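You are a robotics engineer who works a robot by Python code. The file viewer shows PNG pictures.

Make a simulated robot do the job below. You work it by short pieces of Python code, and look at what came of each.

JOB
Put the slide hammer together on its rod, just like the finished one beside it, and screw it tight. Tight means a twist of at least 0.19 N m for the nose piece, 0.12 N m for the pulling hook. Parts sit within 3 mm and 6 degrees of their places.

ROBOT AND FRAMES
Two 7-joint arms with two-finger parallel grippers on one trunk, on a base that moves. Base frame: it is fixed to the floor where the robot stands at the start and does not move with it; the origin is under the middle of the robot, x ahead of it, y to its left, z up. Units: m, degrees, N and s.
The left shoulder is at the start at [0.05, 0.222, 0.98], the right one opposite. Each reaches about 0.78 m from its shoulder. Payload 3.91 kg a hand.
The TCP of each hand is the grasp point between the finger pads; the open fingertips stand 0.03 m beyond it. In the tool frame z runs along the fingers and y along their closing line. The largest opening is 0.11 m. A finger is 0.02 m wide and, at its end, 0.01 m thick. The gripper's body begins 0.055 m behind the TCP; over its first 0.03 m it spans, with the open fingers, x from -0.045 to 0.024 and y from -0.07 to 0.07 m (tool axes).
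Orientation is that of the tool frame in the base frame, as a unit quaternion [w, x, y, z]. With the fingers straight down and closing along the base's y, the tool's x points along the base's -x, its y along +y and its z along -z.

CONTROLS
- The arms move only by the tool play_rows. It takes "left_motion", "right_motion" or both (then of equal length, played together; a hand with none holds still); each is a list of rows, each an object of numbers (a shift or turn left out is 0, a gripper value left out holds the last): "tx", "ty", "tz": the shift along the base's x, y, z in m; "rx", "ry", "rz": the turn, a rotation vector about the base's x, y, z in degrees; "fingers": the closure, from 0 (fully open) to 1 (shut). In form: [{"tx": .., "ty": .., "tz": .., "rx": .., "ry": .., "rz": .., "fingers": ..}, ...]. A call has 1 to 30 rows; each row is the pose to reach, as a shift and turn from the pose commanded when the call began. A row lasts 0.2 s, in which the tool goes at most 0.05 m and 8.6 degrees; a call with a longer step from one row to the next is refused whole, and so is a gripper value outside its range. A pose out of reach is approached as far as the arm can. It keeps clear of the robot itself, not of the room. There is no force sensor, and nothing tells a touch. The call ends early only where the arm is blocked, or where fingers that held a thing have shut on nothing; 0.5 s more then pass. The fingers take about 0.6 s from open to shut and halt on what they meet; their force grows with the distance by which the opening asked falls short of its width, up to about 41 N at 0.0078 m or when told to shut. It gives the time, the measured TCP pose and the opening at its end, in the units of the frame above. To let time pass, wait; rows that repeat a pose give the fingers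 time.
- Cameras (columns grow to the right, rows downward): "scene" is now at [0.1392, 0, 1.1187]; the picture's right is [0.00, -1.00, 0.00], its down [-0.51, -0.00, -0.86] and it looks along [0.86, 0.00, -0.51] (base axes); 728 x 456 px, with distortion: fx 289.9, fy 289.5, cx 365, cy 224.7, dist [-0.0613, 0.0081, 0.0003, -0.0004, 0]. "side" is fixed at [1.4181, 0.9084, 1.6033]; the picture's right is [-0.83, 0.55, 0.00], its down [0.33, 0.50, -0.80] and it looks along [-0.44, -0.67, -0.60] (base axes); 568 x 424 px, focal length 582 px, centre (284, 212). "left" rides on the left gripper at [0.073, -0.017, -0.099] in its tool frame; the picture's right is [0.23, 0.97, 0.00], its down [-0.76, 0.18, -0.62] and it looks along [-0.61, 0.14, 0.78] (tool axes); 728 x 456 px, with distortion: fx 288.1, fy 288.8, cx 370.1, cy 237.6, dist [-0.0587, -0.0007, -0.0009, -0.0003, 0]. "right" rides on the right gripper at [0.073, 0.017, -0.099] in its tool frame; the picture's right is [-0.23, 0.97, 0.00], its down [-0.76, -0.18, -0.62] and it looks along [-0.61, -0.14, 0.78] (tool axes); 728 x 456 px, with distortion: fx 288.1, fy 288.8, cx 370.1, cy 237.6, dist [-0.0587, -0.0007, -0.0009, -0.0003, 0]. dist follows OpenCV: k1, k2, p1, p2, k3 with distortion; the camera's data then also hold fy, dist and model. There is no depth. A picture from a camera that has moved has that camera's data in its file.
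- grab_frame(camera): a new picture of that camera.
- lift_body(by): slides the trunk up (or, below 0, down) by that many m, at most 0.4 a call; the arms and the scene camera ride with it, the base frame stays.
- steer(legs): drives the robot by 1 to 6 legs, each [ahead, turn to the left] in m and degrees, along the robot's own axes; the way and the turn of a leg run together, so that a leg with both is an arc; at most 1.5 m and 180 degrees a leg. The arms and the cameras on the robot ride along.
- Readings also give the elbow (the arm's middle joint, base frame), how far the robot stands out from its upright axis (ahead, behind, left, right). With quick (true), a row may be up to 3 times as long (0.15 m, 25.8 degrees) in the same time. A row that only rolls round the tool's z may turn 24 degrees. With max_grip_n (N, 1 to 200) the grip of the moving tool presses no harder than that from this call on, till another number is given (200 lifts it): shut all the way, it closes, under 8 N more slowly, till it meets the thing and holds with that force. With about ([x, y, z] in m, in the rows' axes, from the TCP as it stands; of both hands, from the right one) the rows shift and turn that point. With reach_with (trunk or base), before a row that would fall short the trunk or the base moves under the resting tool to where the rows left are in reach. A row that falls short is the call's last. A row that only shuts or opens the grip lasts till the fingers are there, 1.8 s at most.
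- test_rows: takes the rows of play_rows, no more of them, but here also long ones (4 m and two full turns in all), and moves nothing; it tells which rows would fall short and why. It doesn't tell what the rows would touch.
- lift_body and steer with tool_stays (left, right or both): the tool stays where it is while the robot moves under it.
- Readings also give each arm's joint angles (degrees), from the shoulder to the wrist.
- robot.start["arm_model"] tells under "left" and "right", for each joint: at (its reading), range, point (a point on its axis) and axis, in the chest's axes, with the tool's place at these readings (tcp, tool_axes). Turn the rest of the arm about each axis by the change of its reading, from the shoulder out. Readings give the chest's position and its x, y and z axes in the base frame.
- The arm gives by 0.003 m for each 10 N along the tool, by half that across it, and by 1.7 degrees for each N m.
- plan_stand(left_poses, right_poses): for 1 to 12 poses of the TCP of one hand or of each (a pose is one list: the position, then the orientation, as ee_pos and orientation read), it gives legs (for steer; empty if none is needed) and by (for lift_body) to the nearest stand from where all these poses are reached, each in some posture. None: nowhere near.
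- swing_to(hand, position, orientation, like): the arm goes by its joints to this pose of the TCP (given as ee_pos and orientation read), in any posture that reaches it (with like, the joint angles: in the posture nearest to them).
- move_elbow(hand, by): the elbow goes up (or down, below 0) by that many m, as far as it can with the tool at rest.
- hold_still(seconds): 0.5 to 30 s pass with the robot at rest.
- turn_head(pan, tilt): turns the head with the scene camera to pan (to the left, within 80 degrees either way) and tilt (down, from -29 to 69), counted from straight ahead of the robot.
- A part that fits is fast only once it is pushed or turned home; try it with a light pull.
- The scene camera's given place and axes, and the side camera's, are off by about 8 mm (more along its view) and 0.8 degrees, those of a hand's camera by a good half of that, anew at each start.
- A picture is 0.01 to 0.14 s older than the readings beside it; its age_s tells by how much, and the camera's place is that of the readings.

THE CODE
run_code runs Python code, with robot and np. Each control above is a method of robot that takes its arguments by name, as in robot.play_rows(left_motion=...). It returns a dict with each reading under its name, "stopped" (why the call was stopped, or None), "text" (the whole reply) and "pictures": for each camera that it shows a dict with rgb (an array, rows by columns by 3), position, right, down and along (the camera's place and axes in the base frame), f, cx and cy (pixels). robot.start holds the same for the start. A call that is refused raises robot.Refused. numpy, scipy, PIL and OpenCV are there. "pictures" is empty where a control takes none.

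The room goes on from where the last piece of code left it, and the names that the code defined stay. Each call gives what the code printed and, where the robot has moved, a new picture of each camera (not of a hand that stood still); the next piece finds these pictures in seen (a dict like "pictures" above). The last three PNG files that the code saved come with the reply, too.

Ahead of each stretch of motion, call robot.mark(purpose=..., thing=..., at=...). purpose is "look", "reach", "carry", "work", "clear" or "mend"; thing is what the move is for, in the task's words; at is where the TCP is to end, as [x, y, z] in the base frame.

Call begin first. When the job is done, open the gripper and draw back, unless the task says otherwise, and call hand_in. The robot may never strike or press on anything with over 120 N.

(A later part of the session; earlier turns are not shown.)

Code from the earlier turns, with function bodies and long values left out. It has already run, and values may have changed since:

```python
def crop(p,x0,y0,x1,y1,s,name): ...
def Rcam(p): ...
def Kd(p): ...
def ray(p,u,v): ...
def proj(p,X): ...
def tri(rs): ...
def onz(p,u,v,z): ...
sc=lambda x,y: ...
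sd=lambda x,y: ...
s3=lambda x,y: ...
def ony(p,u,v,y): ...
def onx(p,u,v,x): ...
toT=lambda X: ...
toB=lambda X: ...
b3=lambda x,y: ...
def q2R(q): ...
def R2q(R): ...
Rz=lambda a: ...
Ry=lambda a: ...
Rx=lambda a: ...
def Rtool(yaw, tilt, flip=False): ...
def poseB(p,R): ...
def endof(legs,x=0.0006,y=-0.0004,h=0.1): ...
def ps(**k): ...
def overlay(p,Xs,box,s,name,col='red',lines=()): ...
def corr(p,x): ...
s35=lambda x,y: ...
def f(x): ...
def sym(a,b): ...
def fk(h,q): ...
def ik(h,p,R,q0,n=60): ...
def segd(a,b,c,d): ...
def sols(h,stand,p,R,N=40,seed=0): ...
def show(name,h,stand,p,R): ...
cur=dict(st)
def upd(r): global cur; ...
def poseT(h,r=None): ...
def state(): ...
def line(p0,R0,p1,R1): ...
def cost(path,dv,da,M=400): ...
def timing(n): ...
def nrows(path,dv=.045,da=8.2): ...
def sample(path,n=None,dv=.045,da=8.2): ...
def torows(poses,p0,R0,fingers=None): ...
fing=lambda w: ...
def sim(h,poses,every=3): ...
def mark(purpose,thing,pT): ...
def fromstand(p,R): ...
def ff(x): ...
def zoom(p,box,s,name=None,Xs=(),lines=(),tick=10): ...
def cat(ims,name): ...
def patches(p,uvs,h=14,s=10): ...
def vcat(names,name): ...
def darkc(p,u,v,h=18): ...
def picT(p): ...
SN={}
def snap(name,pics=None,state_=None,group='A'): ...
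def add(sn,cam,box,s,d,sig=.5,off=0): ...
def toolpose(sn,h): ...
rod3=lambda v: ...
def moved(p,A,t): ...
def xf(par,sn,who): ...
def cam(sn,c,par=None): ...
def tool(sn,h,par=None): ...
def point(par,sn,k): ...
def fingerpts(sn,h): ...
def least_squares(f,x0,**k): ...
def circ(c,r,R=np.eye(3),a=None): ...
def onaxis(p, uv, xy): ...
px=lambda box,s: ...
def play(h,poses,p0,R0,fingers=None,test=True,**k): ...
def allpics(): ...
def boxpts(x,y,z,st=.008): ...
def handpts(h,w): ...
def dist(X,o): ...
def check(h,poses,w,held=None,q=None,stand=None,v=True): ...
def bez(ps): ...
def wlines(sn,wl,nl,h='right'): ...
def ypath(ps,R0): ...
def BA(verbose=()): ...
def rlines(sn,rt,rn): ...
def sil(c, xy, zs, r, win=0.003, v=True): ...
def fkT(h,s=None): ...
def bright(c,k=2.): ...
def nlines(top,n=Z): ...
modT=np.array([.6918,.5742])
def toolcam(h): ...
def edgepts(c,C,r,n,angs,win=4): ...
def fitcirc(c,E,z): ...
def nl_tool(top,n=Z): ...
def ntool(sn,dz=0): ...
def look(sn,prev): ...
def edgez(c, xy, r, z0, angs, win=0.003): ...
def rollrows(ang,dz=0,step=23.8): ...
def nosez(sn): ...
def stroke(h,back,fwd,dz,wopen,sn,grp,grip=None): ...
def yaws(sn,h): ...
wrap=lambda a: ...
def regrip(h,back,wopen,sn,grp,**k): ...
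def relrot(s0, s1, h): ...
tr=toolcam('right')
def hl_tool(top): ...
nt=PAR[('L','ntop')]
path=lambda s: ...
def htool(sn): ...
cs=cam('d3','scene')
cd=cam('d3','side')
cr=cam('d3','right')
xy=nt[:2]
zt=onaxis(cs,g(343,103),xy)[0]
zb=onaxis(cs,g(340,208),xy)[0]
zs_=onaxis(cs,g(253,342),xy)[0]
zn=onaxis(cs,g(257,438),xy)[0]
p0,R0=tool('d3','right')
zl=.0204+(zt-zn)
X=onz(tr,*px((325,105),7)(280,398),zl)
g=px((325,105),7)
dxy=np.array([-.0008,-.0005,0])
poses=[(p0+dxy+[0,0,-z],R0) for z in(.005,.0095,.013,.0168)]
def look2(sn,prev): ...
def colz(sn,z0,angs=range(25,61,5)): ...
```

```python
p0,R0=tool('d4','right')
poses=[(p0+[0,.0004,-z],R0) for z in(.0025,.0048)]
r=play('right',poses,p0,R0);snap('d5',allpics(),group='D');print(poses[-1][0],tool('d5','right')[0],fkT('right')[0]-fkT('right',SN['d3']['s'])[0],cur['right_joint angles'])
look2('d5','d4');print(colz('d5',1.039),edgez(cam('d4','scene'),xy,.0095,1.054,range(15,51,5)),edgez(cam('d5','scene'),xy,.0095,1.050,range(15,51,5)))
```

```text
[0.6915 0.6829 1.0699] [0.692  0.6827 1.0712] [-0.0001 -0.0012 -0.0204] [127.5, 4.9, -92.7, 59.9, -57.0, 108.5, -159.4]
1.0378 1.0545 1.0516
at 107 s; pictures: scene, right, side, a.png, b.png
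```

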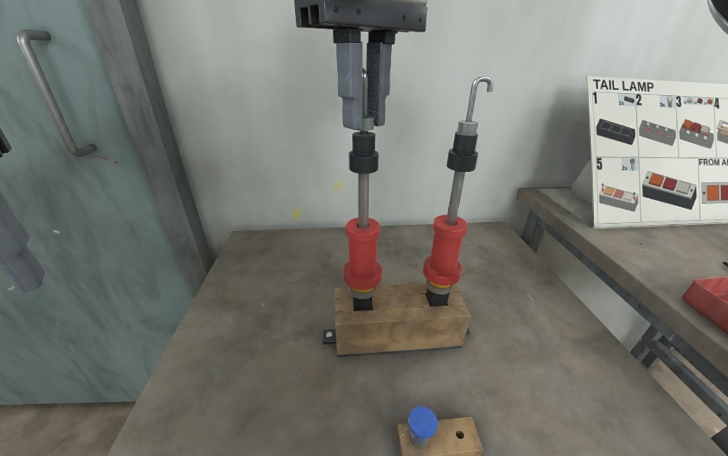

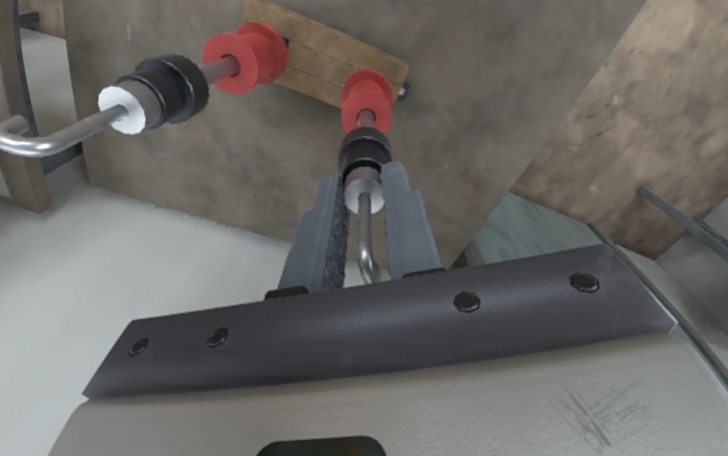

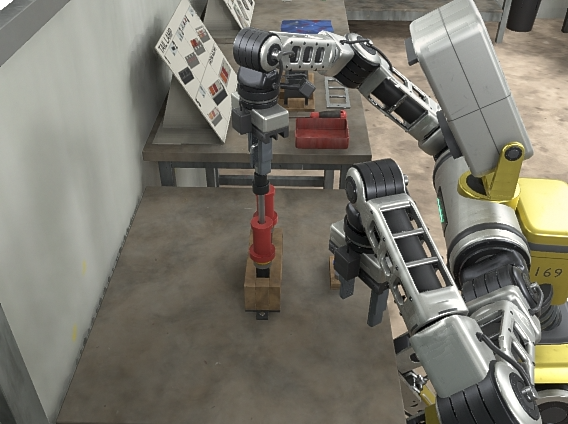

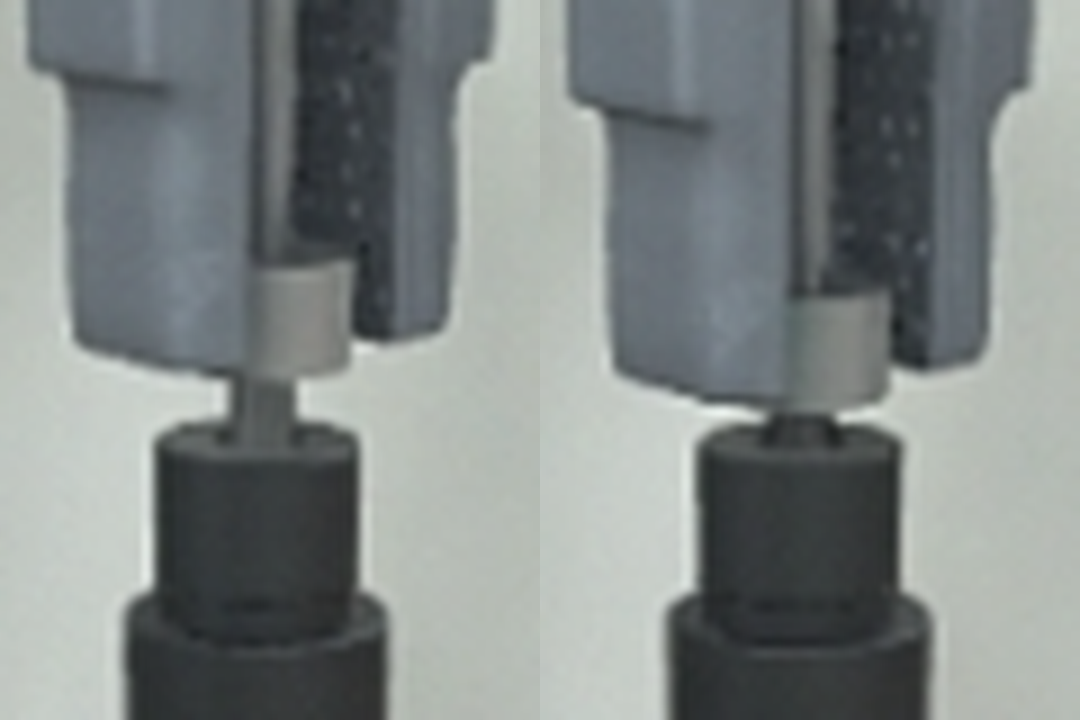

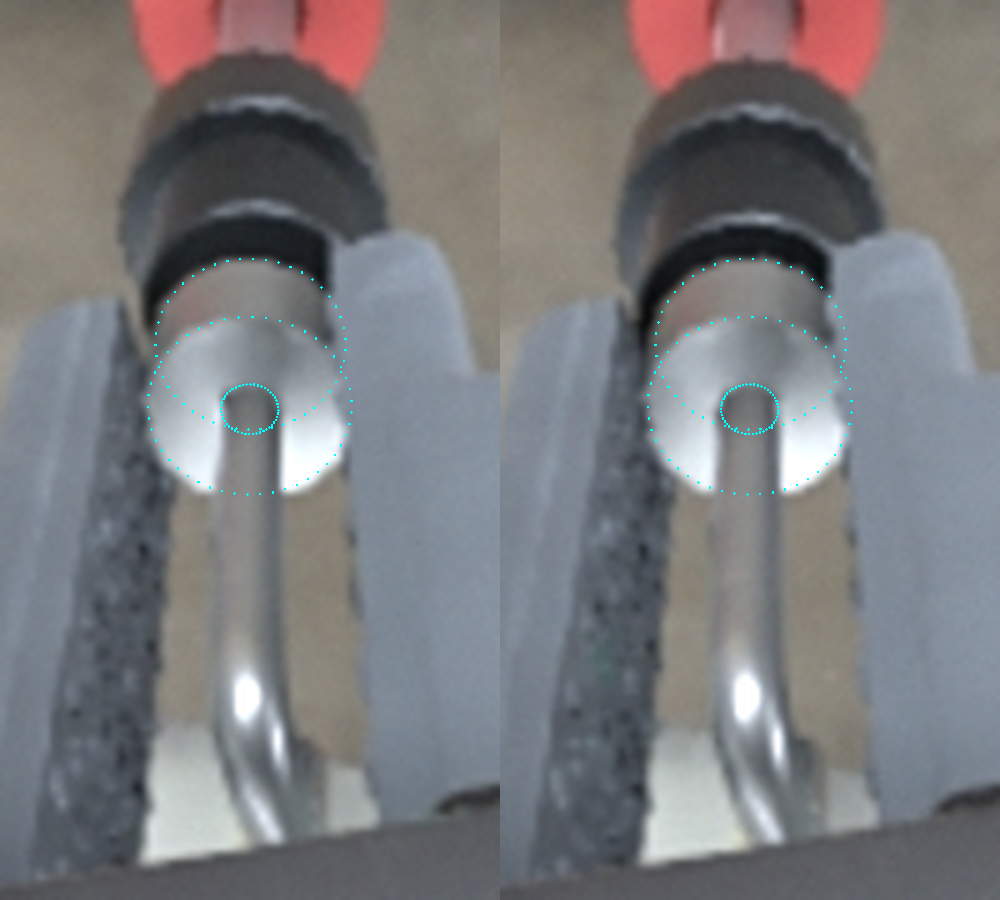

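```python
for a in(-345,-352,-360,12,16):print(a,robot.test_rows(right_motion=rollrows(a))['text'][:200])
YR=yaws('d5','right').mean();print(YR,yaws('d4','right'),yaws('d3','right'))
rows=rollrows(-346,-.0010)
for i,r_ in enumerate(rows):
    t=toB([0,.0004*(i+1)/len(rows),0]);r_['tx']=float(t[0]);r_['ty']=float(t[1])
if robot.test_rows(right_motion=rows)['text'].startswith('every'):
    mark('work','pulling hook',np.r_[xy,1.066])
    r=upd(robot.play_rows(right_motion=rows));YR-=346;snap('d6',allpics(),group='D');state()
    print(wrap(yaws('d6','right')-YR),edgez(cam('d6','scene'),xy,.0095,1.050,range(35,66,5)));look2('d6','d5')
```

```text
-345 every row is in reach
-352 every row is in reach
-360 every row is in reach
12 every row is in reach
16 every row is in reach
-145.95513162785724 [-145.8108 -145.9313 -146.0669] [-145.8812 -145.8167 -145.9286]
left T [0.5324 0.9536 1.0013] z [ 0.0056 -0.001  -1.    ] x [-0.8317 -0.5552 -0.004 ] open 0.0552 
   q [141.1, 67.4, -95.6, 126.9, -48.0, 109.9, -75.2] elbow [0.431  1.1986 1.0787]
right T [0.6916 0.6829 1.0711] z [ 0.0002  0.0028 -1.    ] x [-0.6682 -0.744  -0.0022] open 0.0186 
   q [147.7, -3.5, -133.1, 60.2, -20.7, 93.9, 168.7] elbow [0.4597 0.517  1.2215]
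base [0.2542 0.7214] -5.0 chest [0.2551 0.724  0.9786] t 110.1
[ 0.0025  0.0263 -0.0989] 1.0505
at 110 s; pictures: scene, right, side, a.png, b.png
```

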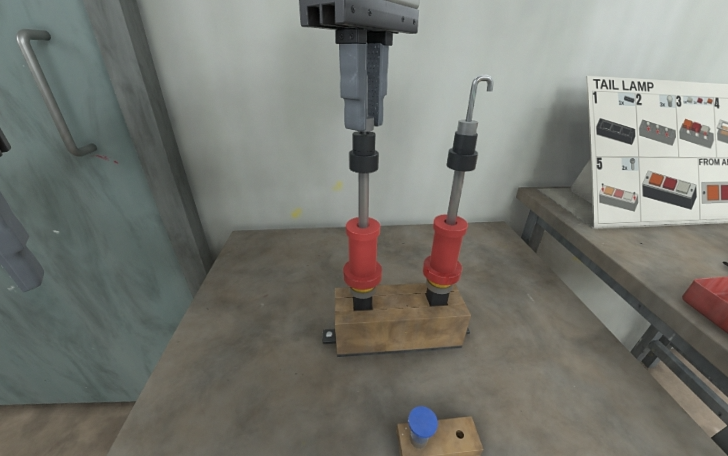

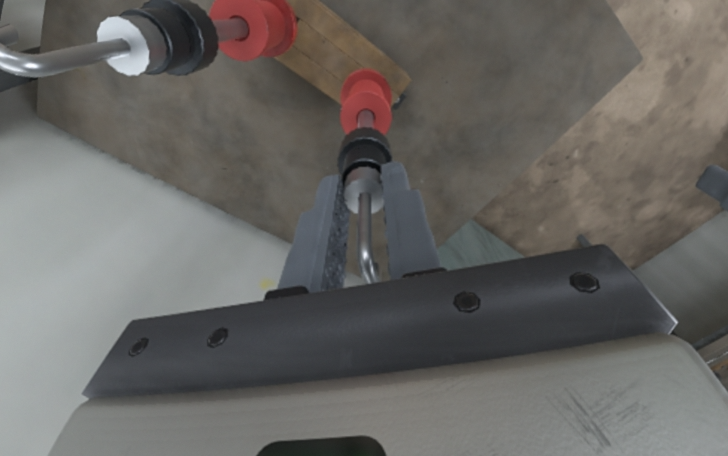

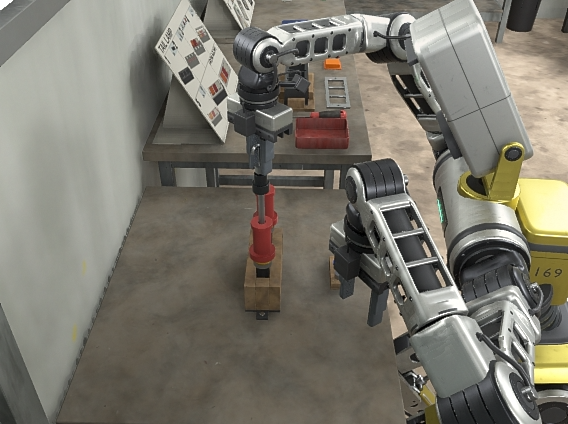

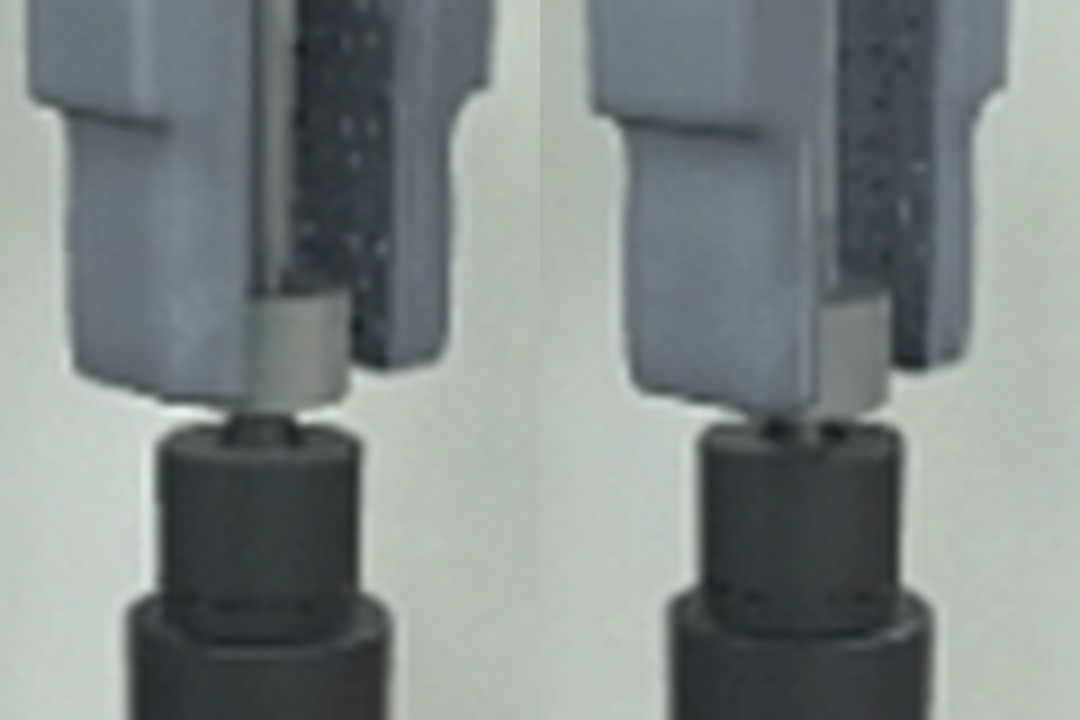

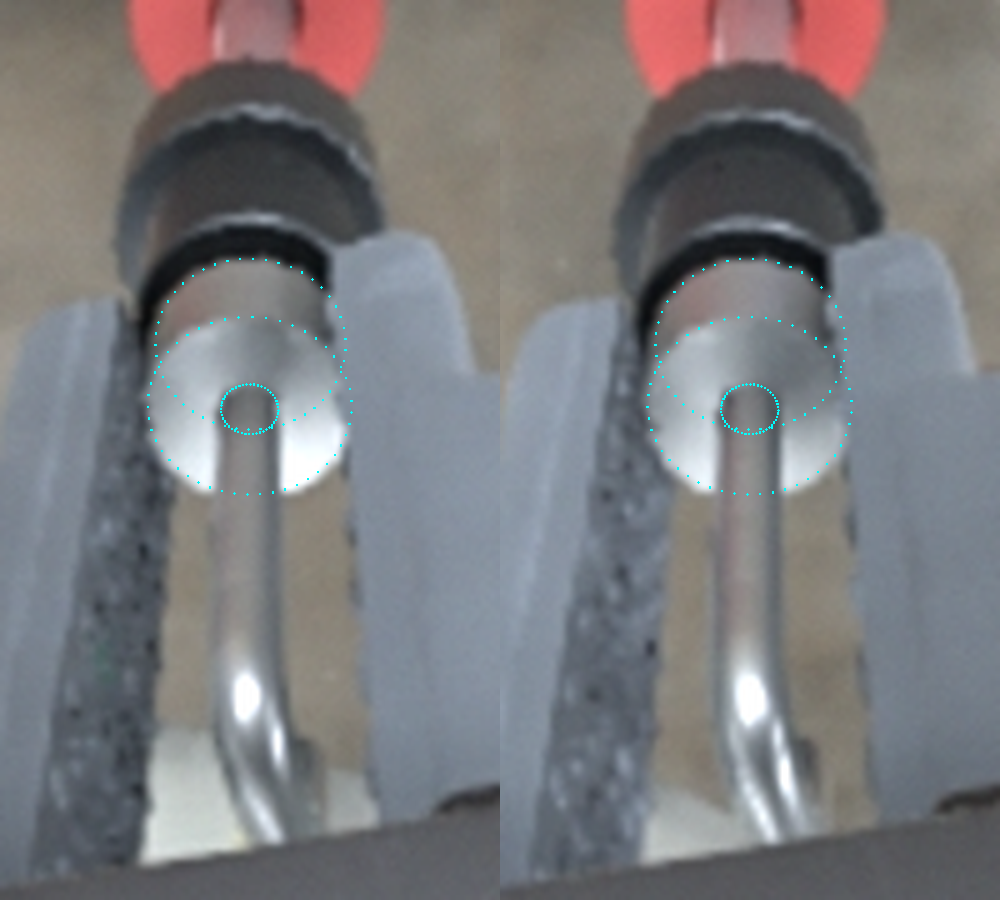

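```python
def hstroke(back,fwd,dzb,dz,sn):
    global YR
    w=fing(.052);rows=[{'fingers':w}]+[dict(r_,fingers=w) for r_ in rollrows(back,dzb,23.99)];rows.append(dict(rows[-1],fingers=1))
    t=robot.test_rows(right_motion=rows)['text']
    if not t.startswith('every'):print(t);return
    r=upd(robot.play_rows(right_motion=rows));YR+=back;snap(sn+'a',allpics(),group='D')
    print('gripped',cur['right_opening'],cur['right_joint angles'],fkT('right')[0],wrap(yaws(sn+'a','right')-YR))
    if r['stopped'] or not .017<cur['right_opening']<.0205 or not fwd:return
    rows=rollrows(-fwd,dz,23.99);t=robot.test_rows(right_motion=rows)['text']
    if not t.startswith('every'):print(t);return
    r=upd(robot.play_rows(right_motion=rows));YR-=fwd;snap(sn,allpics(),group='D')
    print('turned',cur['right_opening'],cur['right_joint angles'],fkT('right')[0],wrap(yaws(sn,'right')-YR))
def gap(sn,z0=1.049):
    c=cam(sn,'scene');a=edgez(c,xy,.0095,z0,range(35,66,5));b=edgez(c,xy,.0155,.997,list(range(35,61,5))+list(range(-60,-34,5)));return a,b,round(a-b,4)
c=cam('d6','scene');print('model',edgez(c,modT,.0095,1.0466,[120,130,140,-120,-130,-140]),edgez(c,modT,.0155,.997,list(range(35,61,5))+list(range(-60,-34,5))))
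print(gap('d5'),gap('d6'),fkT('right',SN['d5']['s'])[0],fkT('right')[0])
mark('work','pulling hook',np.r_[xy,1.066])
hstroke(357,357,.0014,-.00125,'d7')
if 'd7' in SN: print(gap('d7a'),gap('d7'));look2('d7','d7a')
```

```text
model 1.0442 0.997
(1.0514, 0.9966, 0.0548) (1.0505, 0.9966, 0.0539) [0.6904 0.6795 1.0724] [0.6904 0.679  1.0718]
gripped 0.0186 [125.3, 4.9, -89.1, 59.9, -60.1, 110.3, -169.4] [0.6907 0.6793 1.0706] [0.2131 0.2677 0.0622]
turned 0.0186 [147.3, -3.7, -133.0, 60.0, -21.0, 94.1, 168.7] [0.6911 0.6793 1.0695] [0.1925 0.1534 0.0013]
(1.0505, 0.9967, 0.0538) (1.0494, 0.9968, 0.0526)
at 119 s; pictures: scene, side, a.png, b.png
```

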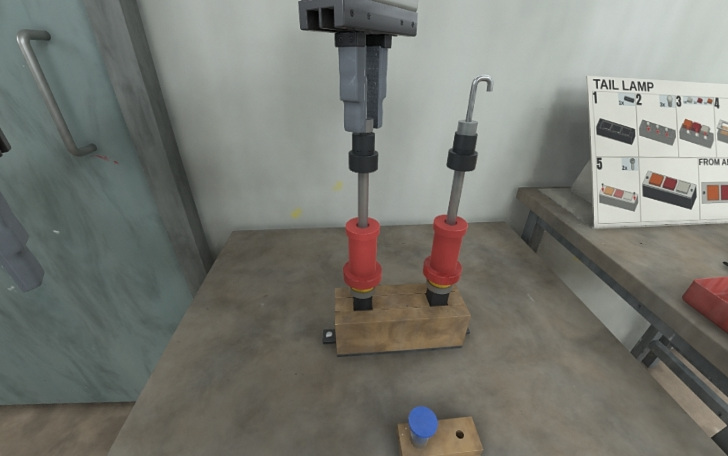

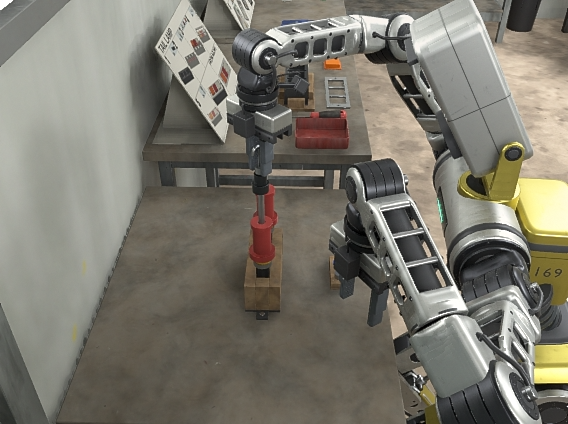

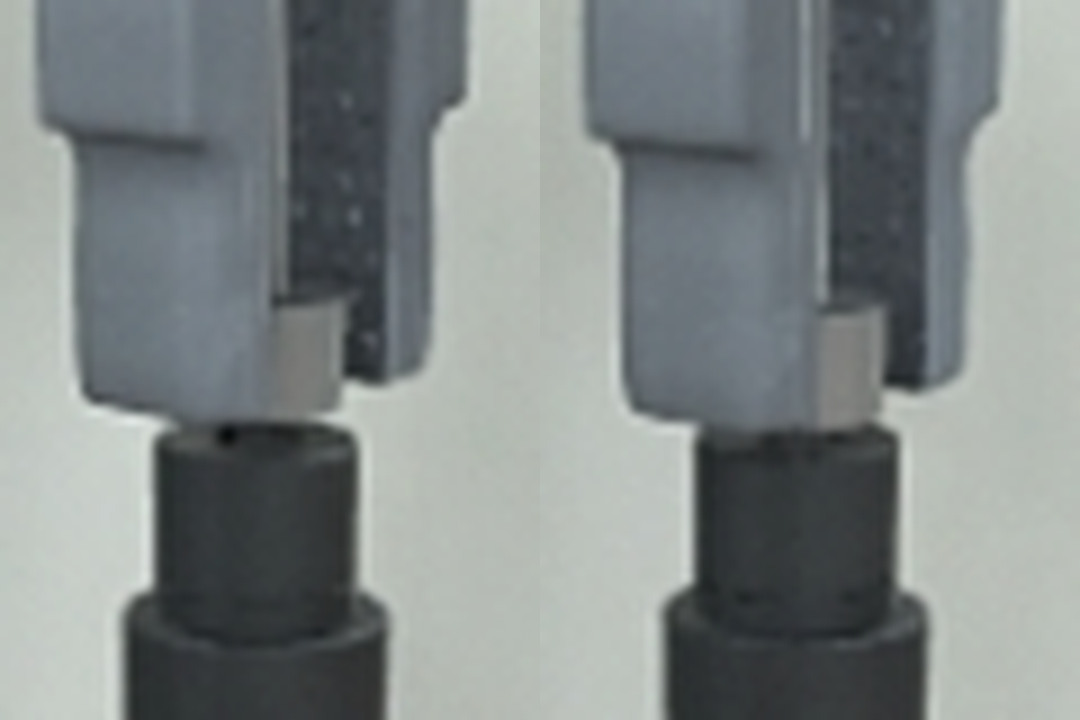

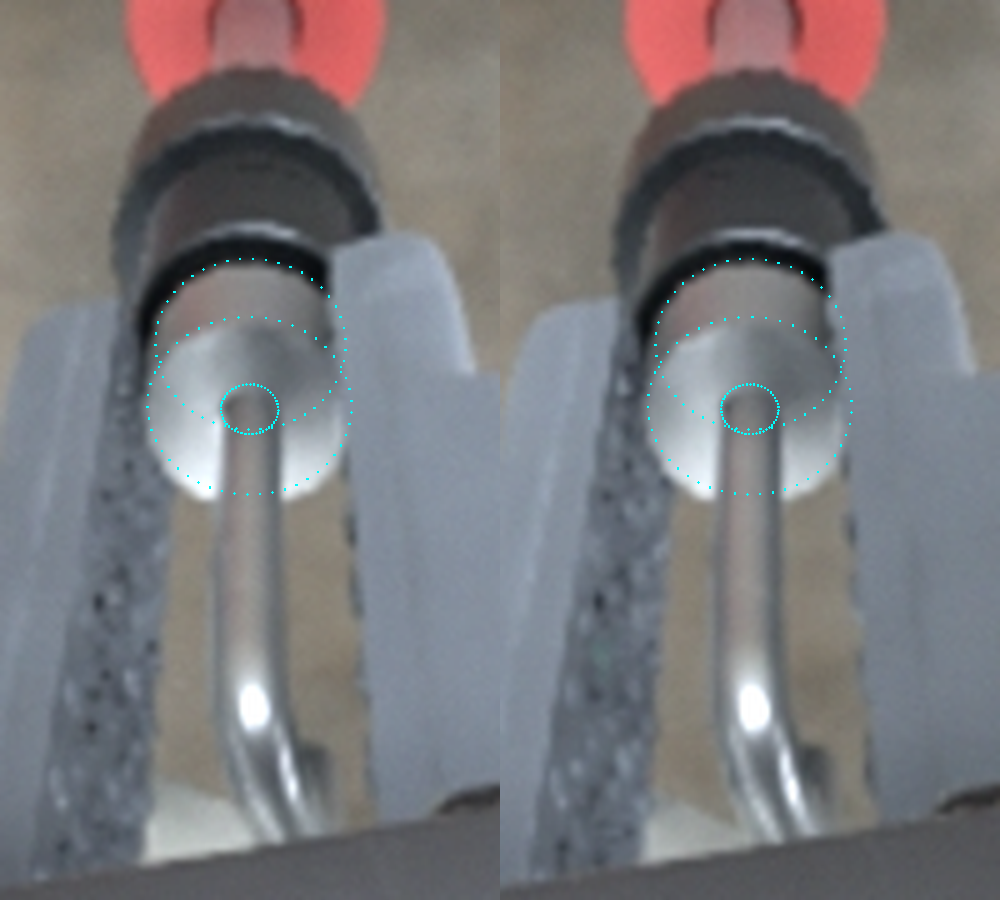

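```python
hstroke(357,357,.0009,-.0012,'d8')
if 'd8' in SN: print(gap('d8a'),gap('d8',1.048));look2('d8','d8a')
```

```text
gripped 0.0186 [125.1, 5.0, -88.8, 60.2, -60.4, 110.4, -169.2] [0.6903 0.6791 1.0699] [0.2779 0.3818 0.0945]
turned 0.0186 [148.6, -4.6, -135.6, 60.4, -18.3, 93.2, 167.7] [0.6906 0.6796 1.0696] [-0.4686 -0.2012 -0.4222]
(1.0493, 0.9966, 0.0527) (1.0482, 0.9968, 0.0514)
at 128 s; pictures: scene, side, a.png, b.png
```

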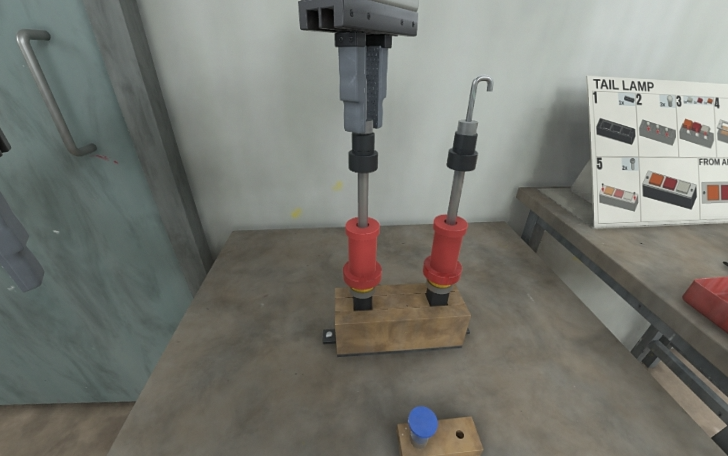

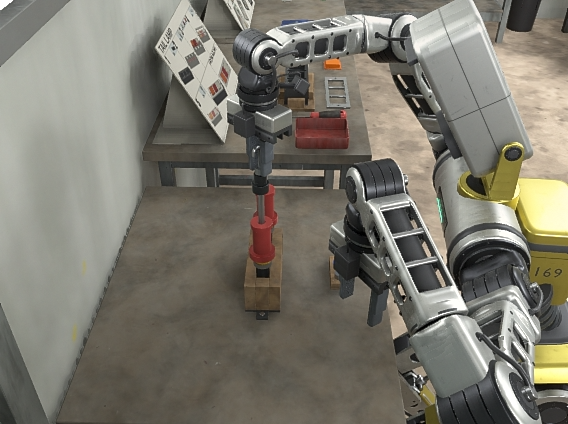

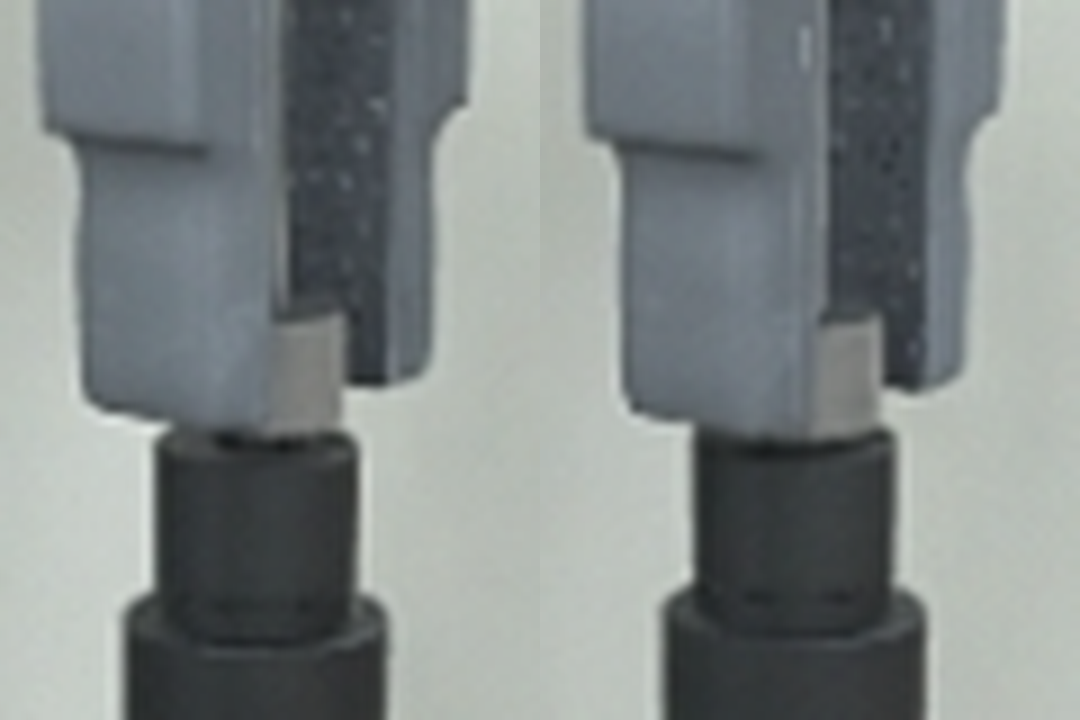

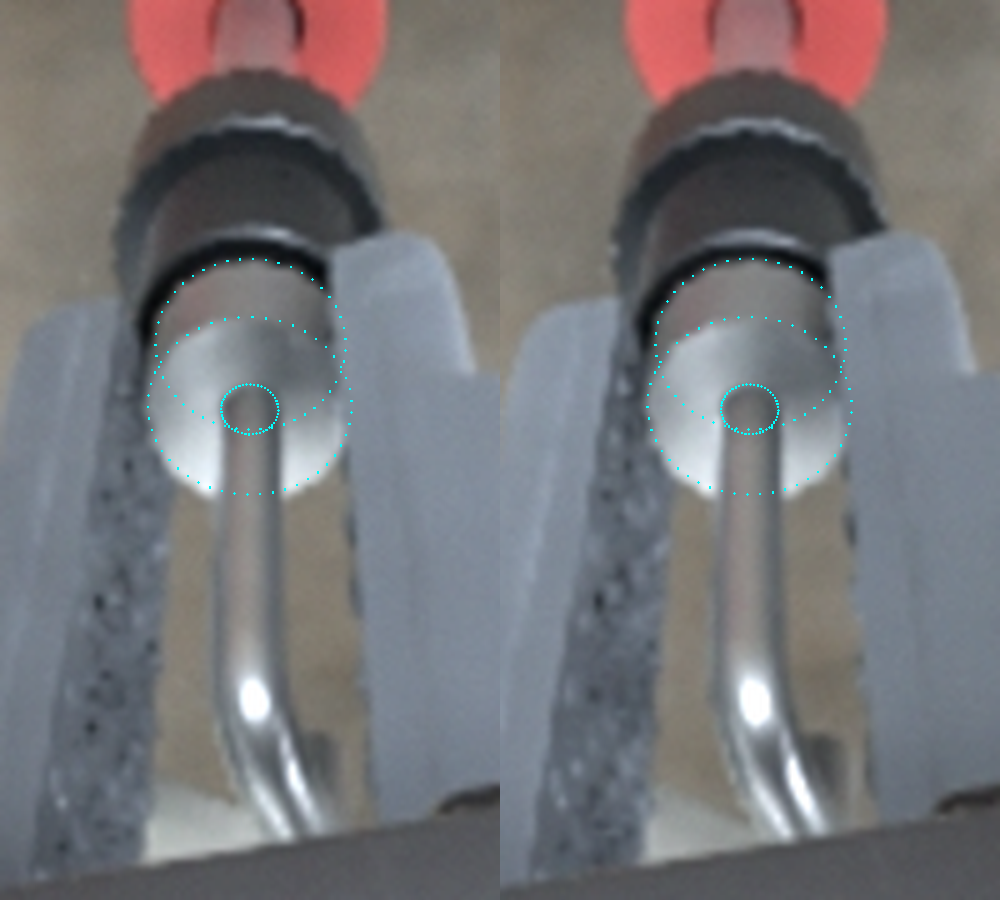

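```python
for s in('d0','d1','d3'):
    c=cam(s,'scene');print(s,edgez(c,xy,.0115,1.0344,list(range(130,231,10))),edgez(c,xy,.0115,1.0344,list(range(-40,41,10))),edgez(c,xy,.0155,.997,list(range(35,61,5))+list(range(-60,-34,5))))
for s in('a0','b0','d0'):
    c=cam(s,'scene');print(s,'model: collar top',edgez(c,modT,.0095,1.0466,list(range(-40,41,10)),.002),'collar bottom',edgez(c,modT,.0095,1.0346,list(range(-40,41,10))),'nose bottom',edgez(c,modT,.0155,.997,list(range(35,61,5))+list(range(-60,-34,5))))
for s in('d7a','d7','d8a','d8'):print(s,edgez(cam(s,'scene'),xy,.0095,1.037,range(20,51,5)))
```

```text
d0 1.0341 1.0341 0.9965
d1 1.0341 1.0341 0.9966
d3 1.0342 1.0343 0.9966
a0 model: collar top 1.0466 collar bottom 1.0342 nose bottom 0.997
b0 model: collar top 1.0463 collar bottom 1.0342 nose bottom 0.997
d0 model: collar top 1.046 collar bottom 1.034 nose bottom 0.9968
d7a 1.0377
d7 1.0369
d8a 1.0369
d8 1.0359
at 128 s; pictures: none, as the robot has not moved
```

```python
hstroke(359,357,.0002,-.0012,'d9')
if 'd9' in SN: print(gap('d9a',1.048),gap('d9',1.047),edgez(cam('d9','scene'),xy,.0095,1.036,range(20,51,5)));look2('d9','d9a')
```

```text
gripped 0.0186 [123.8, 4.9, -86.3, 60.2, -62.6, 111.3, -170.5] [0.691  0.6801 1.0702] [0.302  0.3432 0.1084]
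turned 0.0186 [147.7, -3.5, -133.1, 61.0, -20.9, 93.2, 167.2] [0.6903 0.6798 1.068 ] [-0.2129 -0.1263 -0.3277]
(1.048, 0.9967, 0.0513) (1.0464, 0.9964, 0.05) 1.0345
at 137 s; pictures: scene, side, a.png, b.png
```

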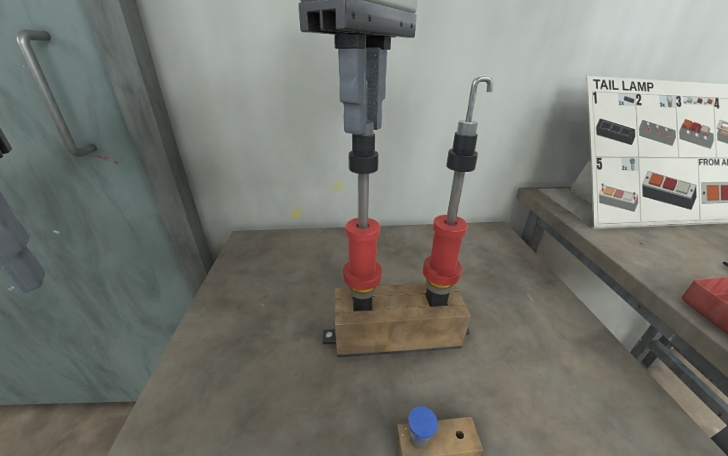

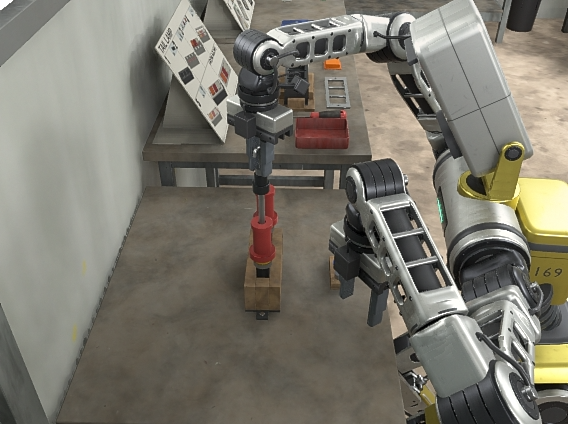

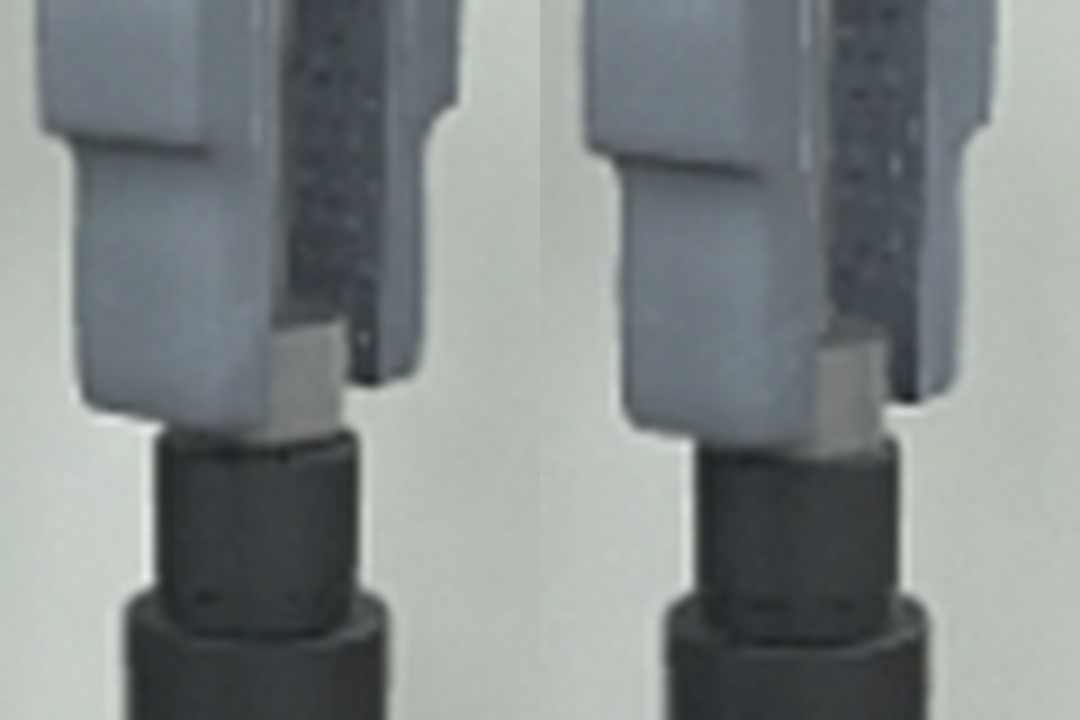

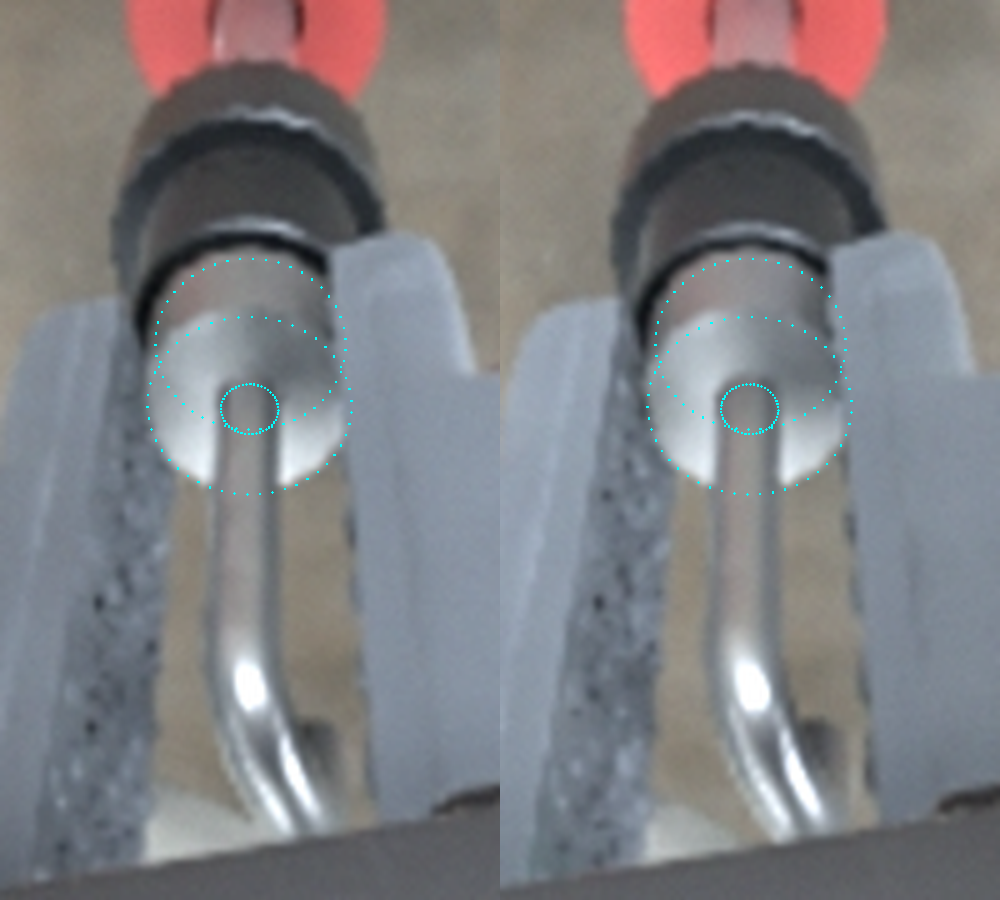

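```python
r=regrip('right',195,.052,'e0','D',max_grip_n=35);YR+=195;print(cur['right_opening'],wrap(yaws('e0','right')-YR))
def hturn(a,sn,dz=None,step=23.8):
    global YR
    r=upd(robot.play_rows(right_motion=rollrows(-a,-.0012*a/360 if dz is None else dz,step)));YR-=a;snap(sn,allpics(),group='D')
    print(sn,cur['right_opening'],wrap(yaws(sn,'right')-YR),cur['right_joint angles'],wrap(YR))
if .017<cur['right_opening']<.0205:
    hturn(95,'e1');look2('e1','e0')
```

```text
0.0181 [-0.1613 -0.1485 -0.3246]
e1 0.0191 [0.8373 0.7522 0.7613] [138.1, 1.5, -112.9, 60.3, -40.6, 101.0, 76.8] -29.955131627857213
at 142 s; pictures: scene, right, side, a.png, b.png
```

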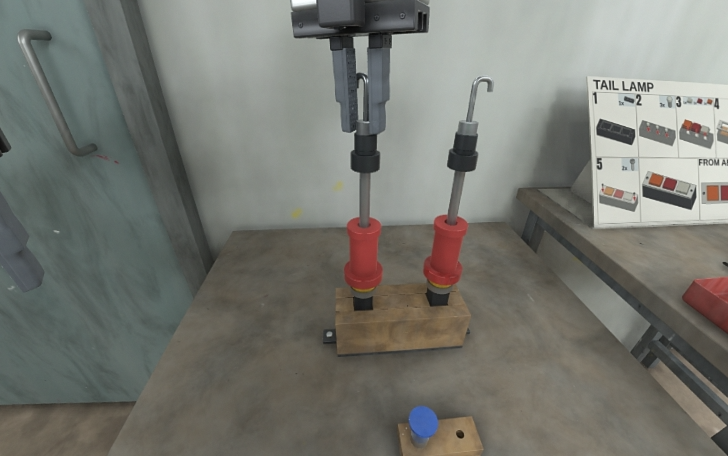

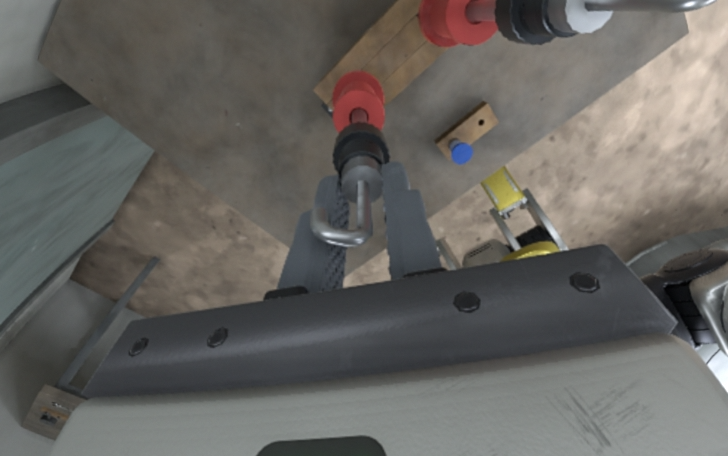

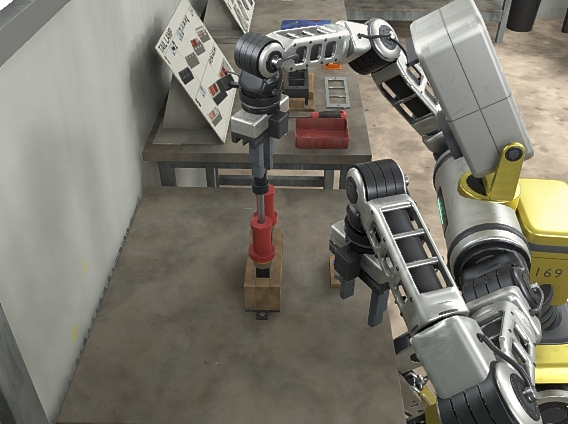

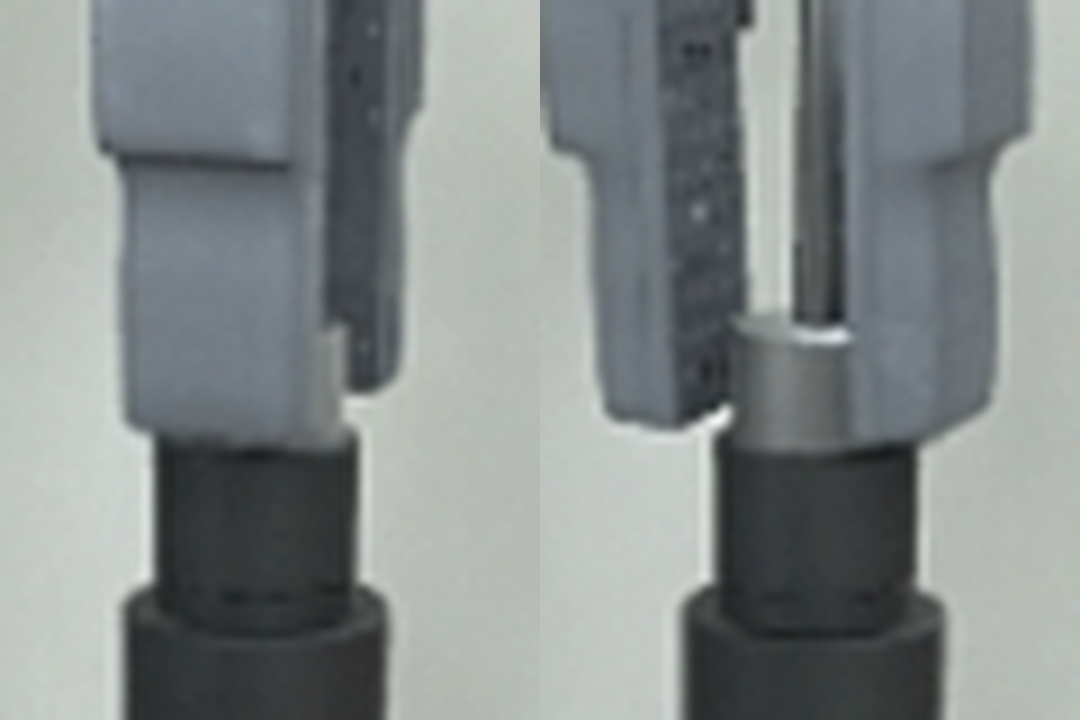

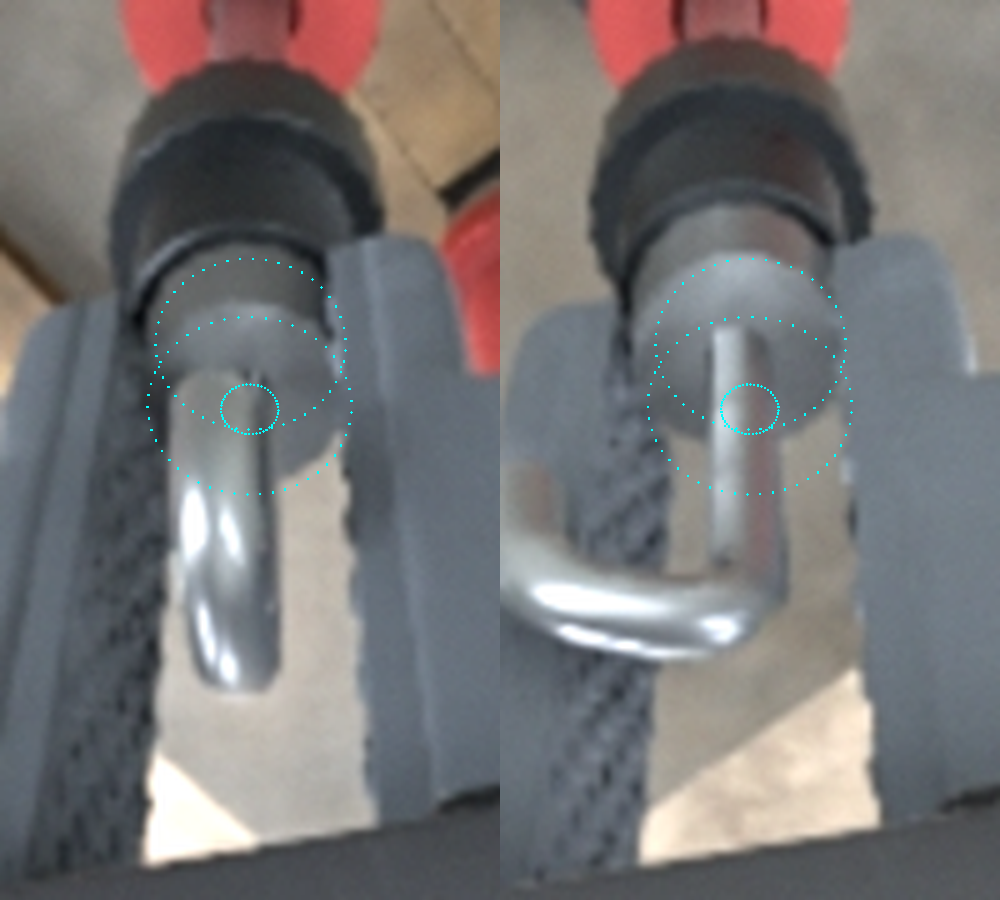

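```python
mark('clear','pulling hook',np.r_[xy+[-.10,-.08],1.09])
r=upd(robot.play_rows(right_motion=[{'fingers':fing(.065)}]));snap('e2',allpics(),group='D')
print(cur['right_opening'],wrap(yaws('e2','right')-YR),cur['right_joint angles'],tool('e1','right')[0],tool('e2','right')[0])
cat([zoom(bright(cam(s,'scene'),1.2),(325,60,405,190),5) for s in('e0','e1','e2')],'a.png')
for s in('d0','e1','e2'):
    sil(cam(s,'scene'),xy,[(1.02,1.031)],.01175,.004);sil(cam(s,'side'),xy,[(1.0,1.012)],.0157,.004)
c=cam('e2','scene');print('collar top',edgez(c,xy,.0095,1.0466,list(range(-60,-19,10)),.002),'collar bottom',edgez(c,xy,.0095,1.0346,list(range(-60,-19,10))),'nose bottom',edgez(c,xy,.0155,.997,list(range(35,61,5))+list(range(-60,-34,5))))
```

```text
0.065 [-0.078   0.06   -0.1651] [137.6, 2.9, -112.5, 60.7, -40.2, 99.6, 77.4] [0.6894 0.6861 1.0674] [0.6924 0.682  1.0674]
lat [0.08 1.  ] [(1.026, -0.03, 11.85)]
lat [1.   0.07] [(1.006, 0.13, 15.17)]
lat [0.08 1.  ] [(1.026, -1.37, 11.85)]
lat [1.   0.07] [(1.006, 0.7, 14.93)]
lat [0.08 1.  ] [(1.026, 0.27, 11.75)]
lat [1.   0.07] [(1.006, -0.33, 14.63)]
collar top 1.0464 collar bottom 1.0344 nose bottom 0.9966
at 143 s; pictures: scene, right, side, a.png
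```

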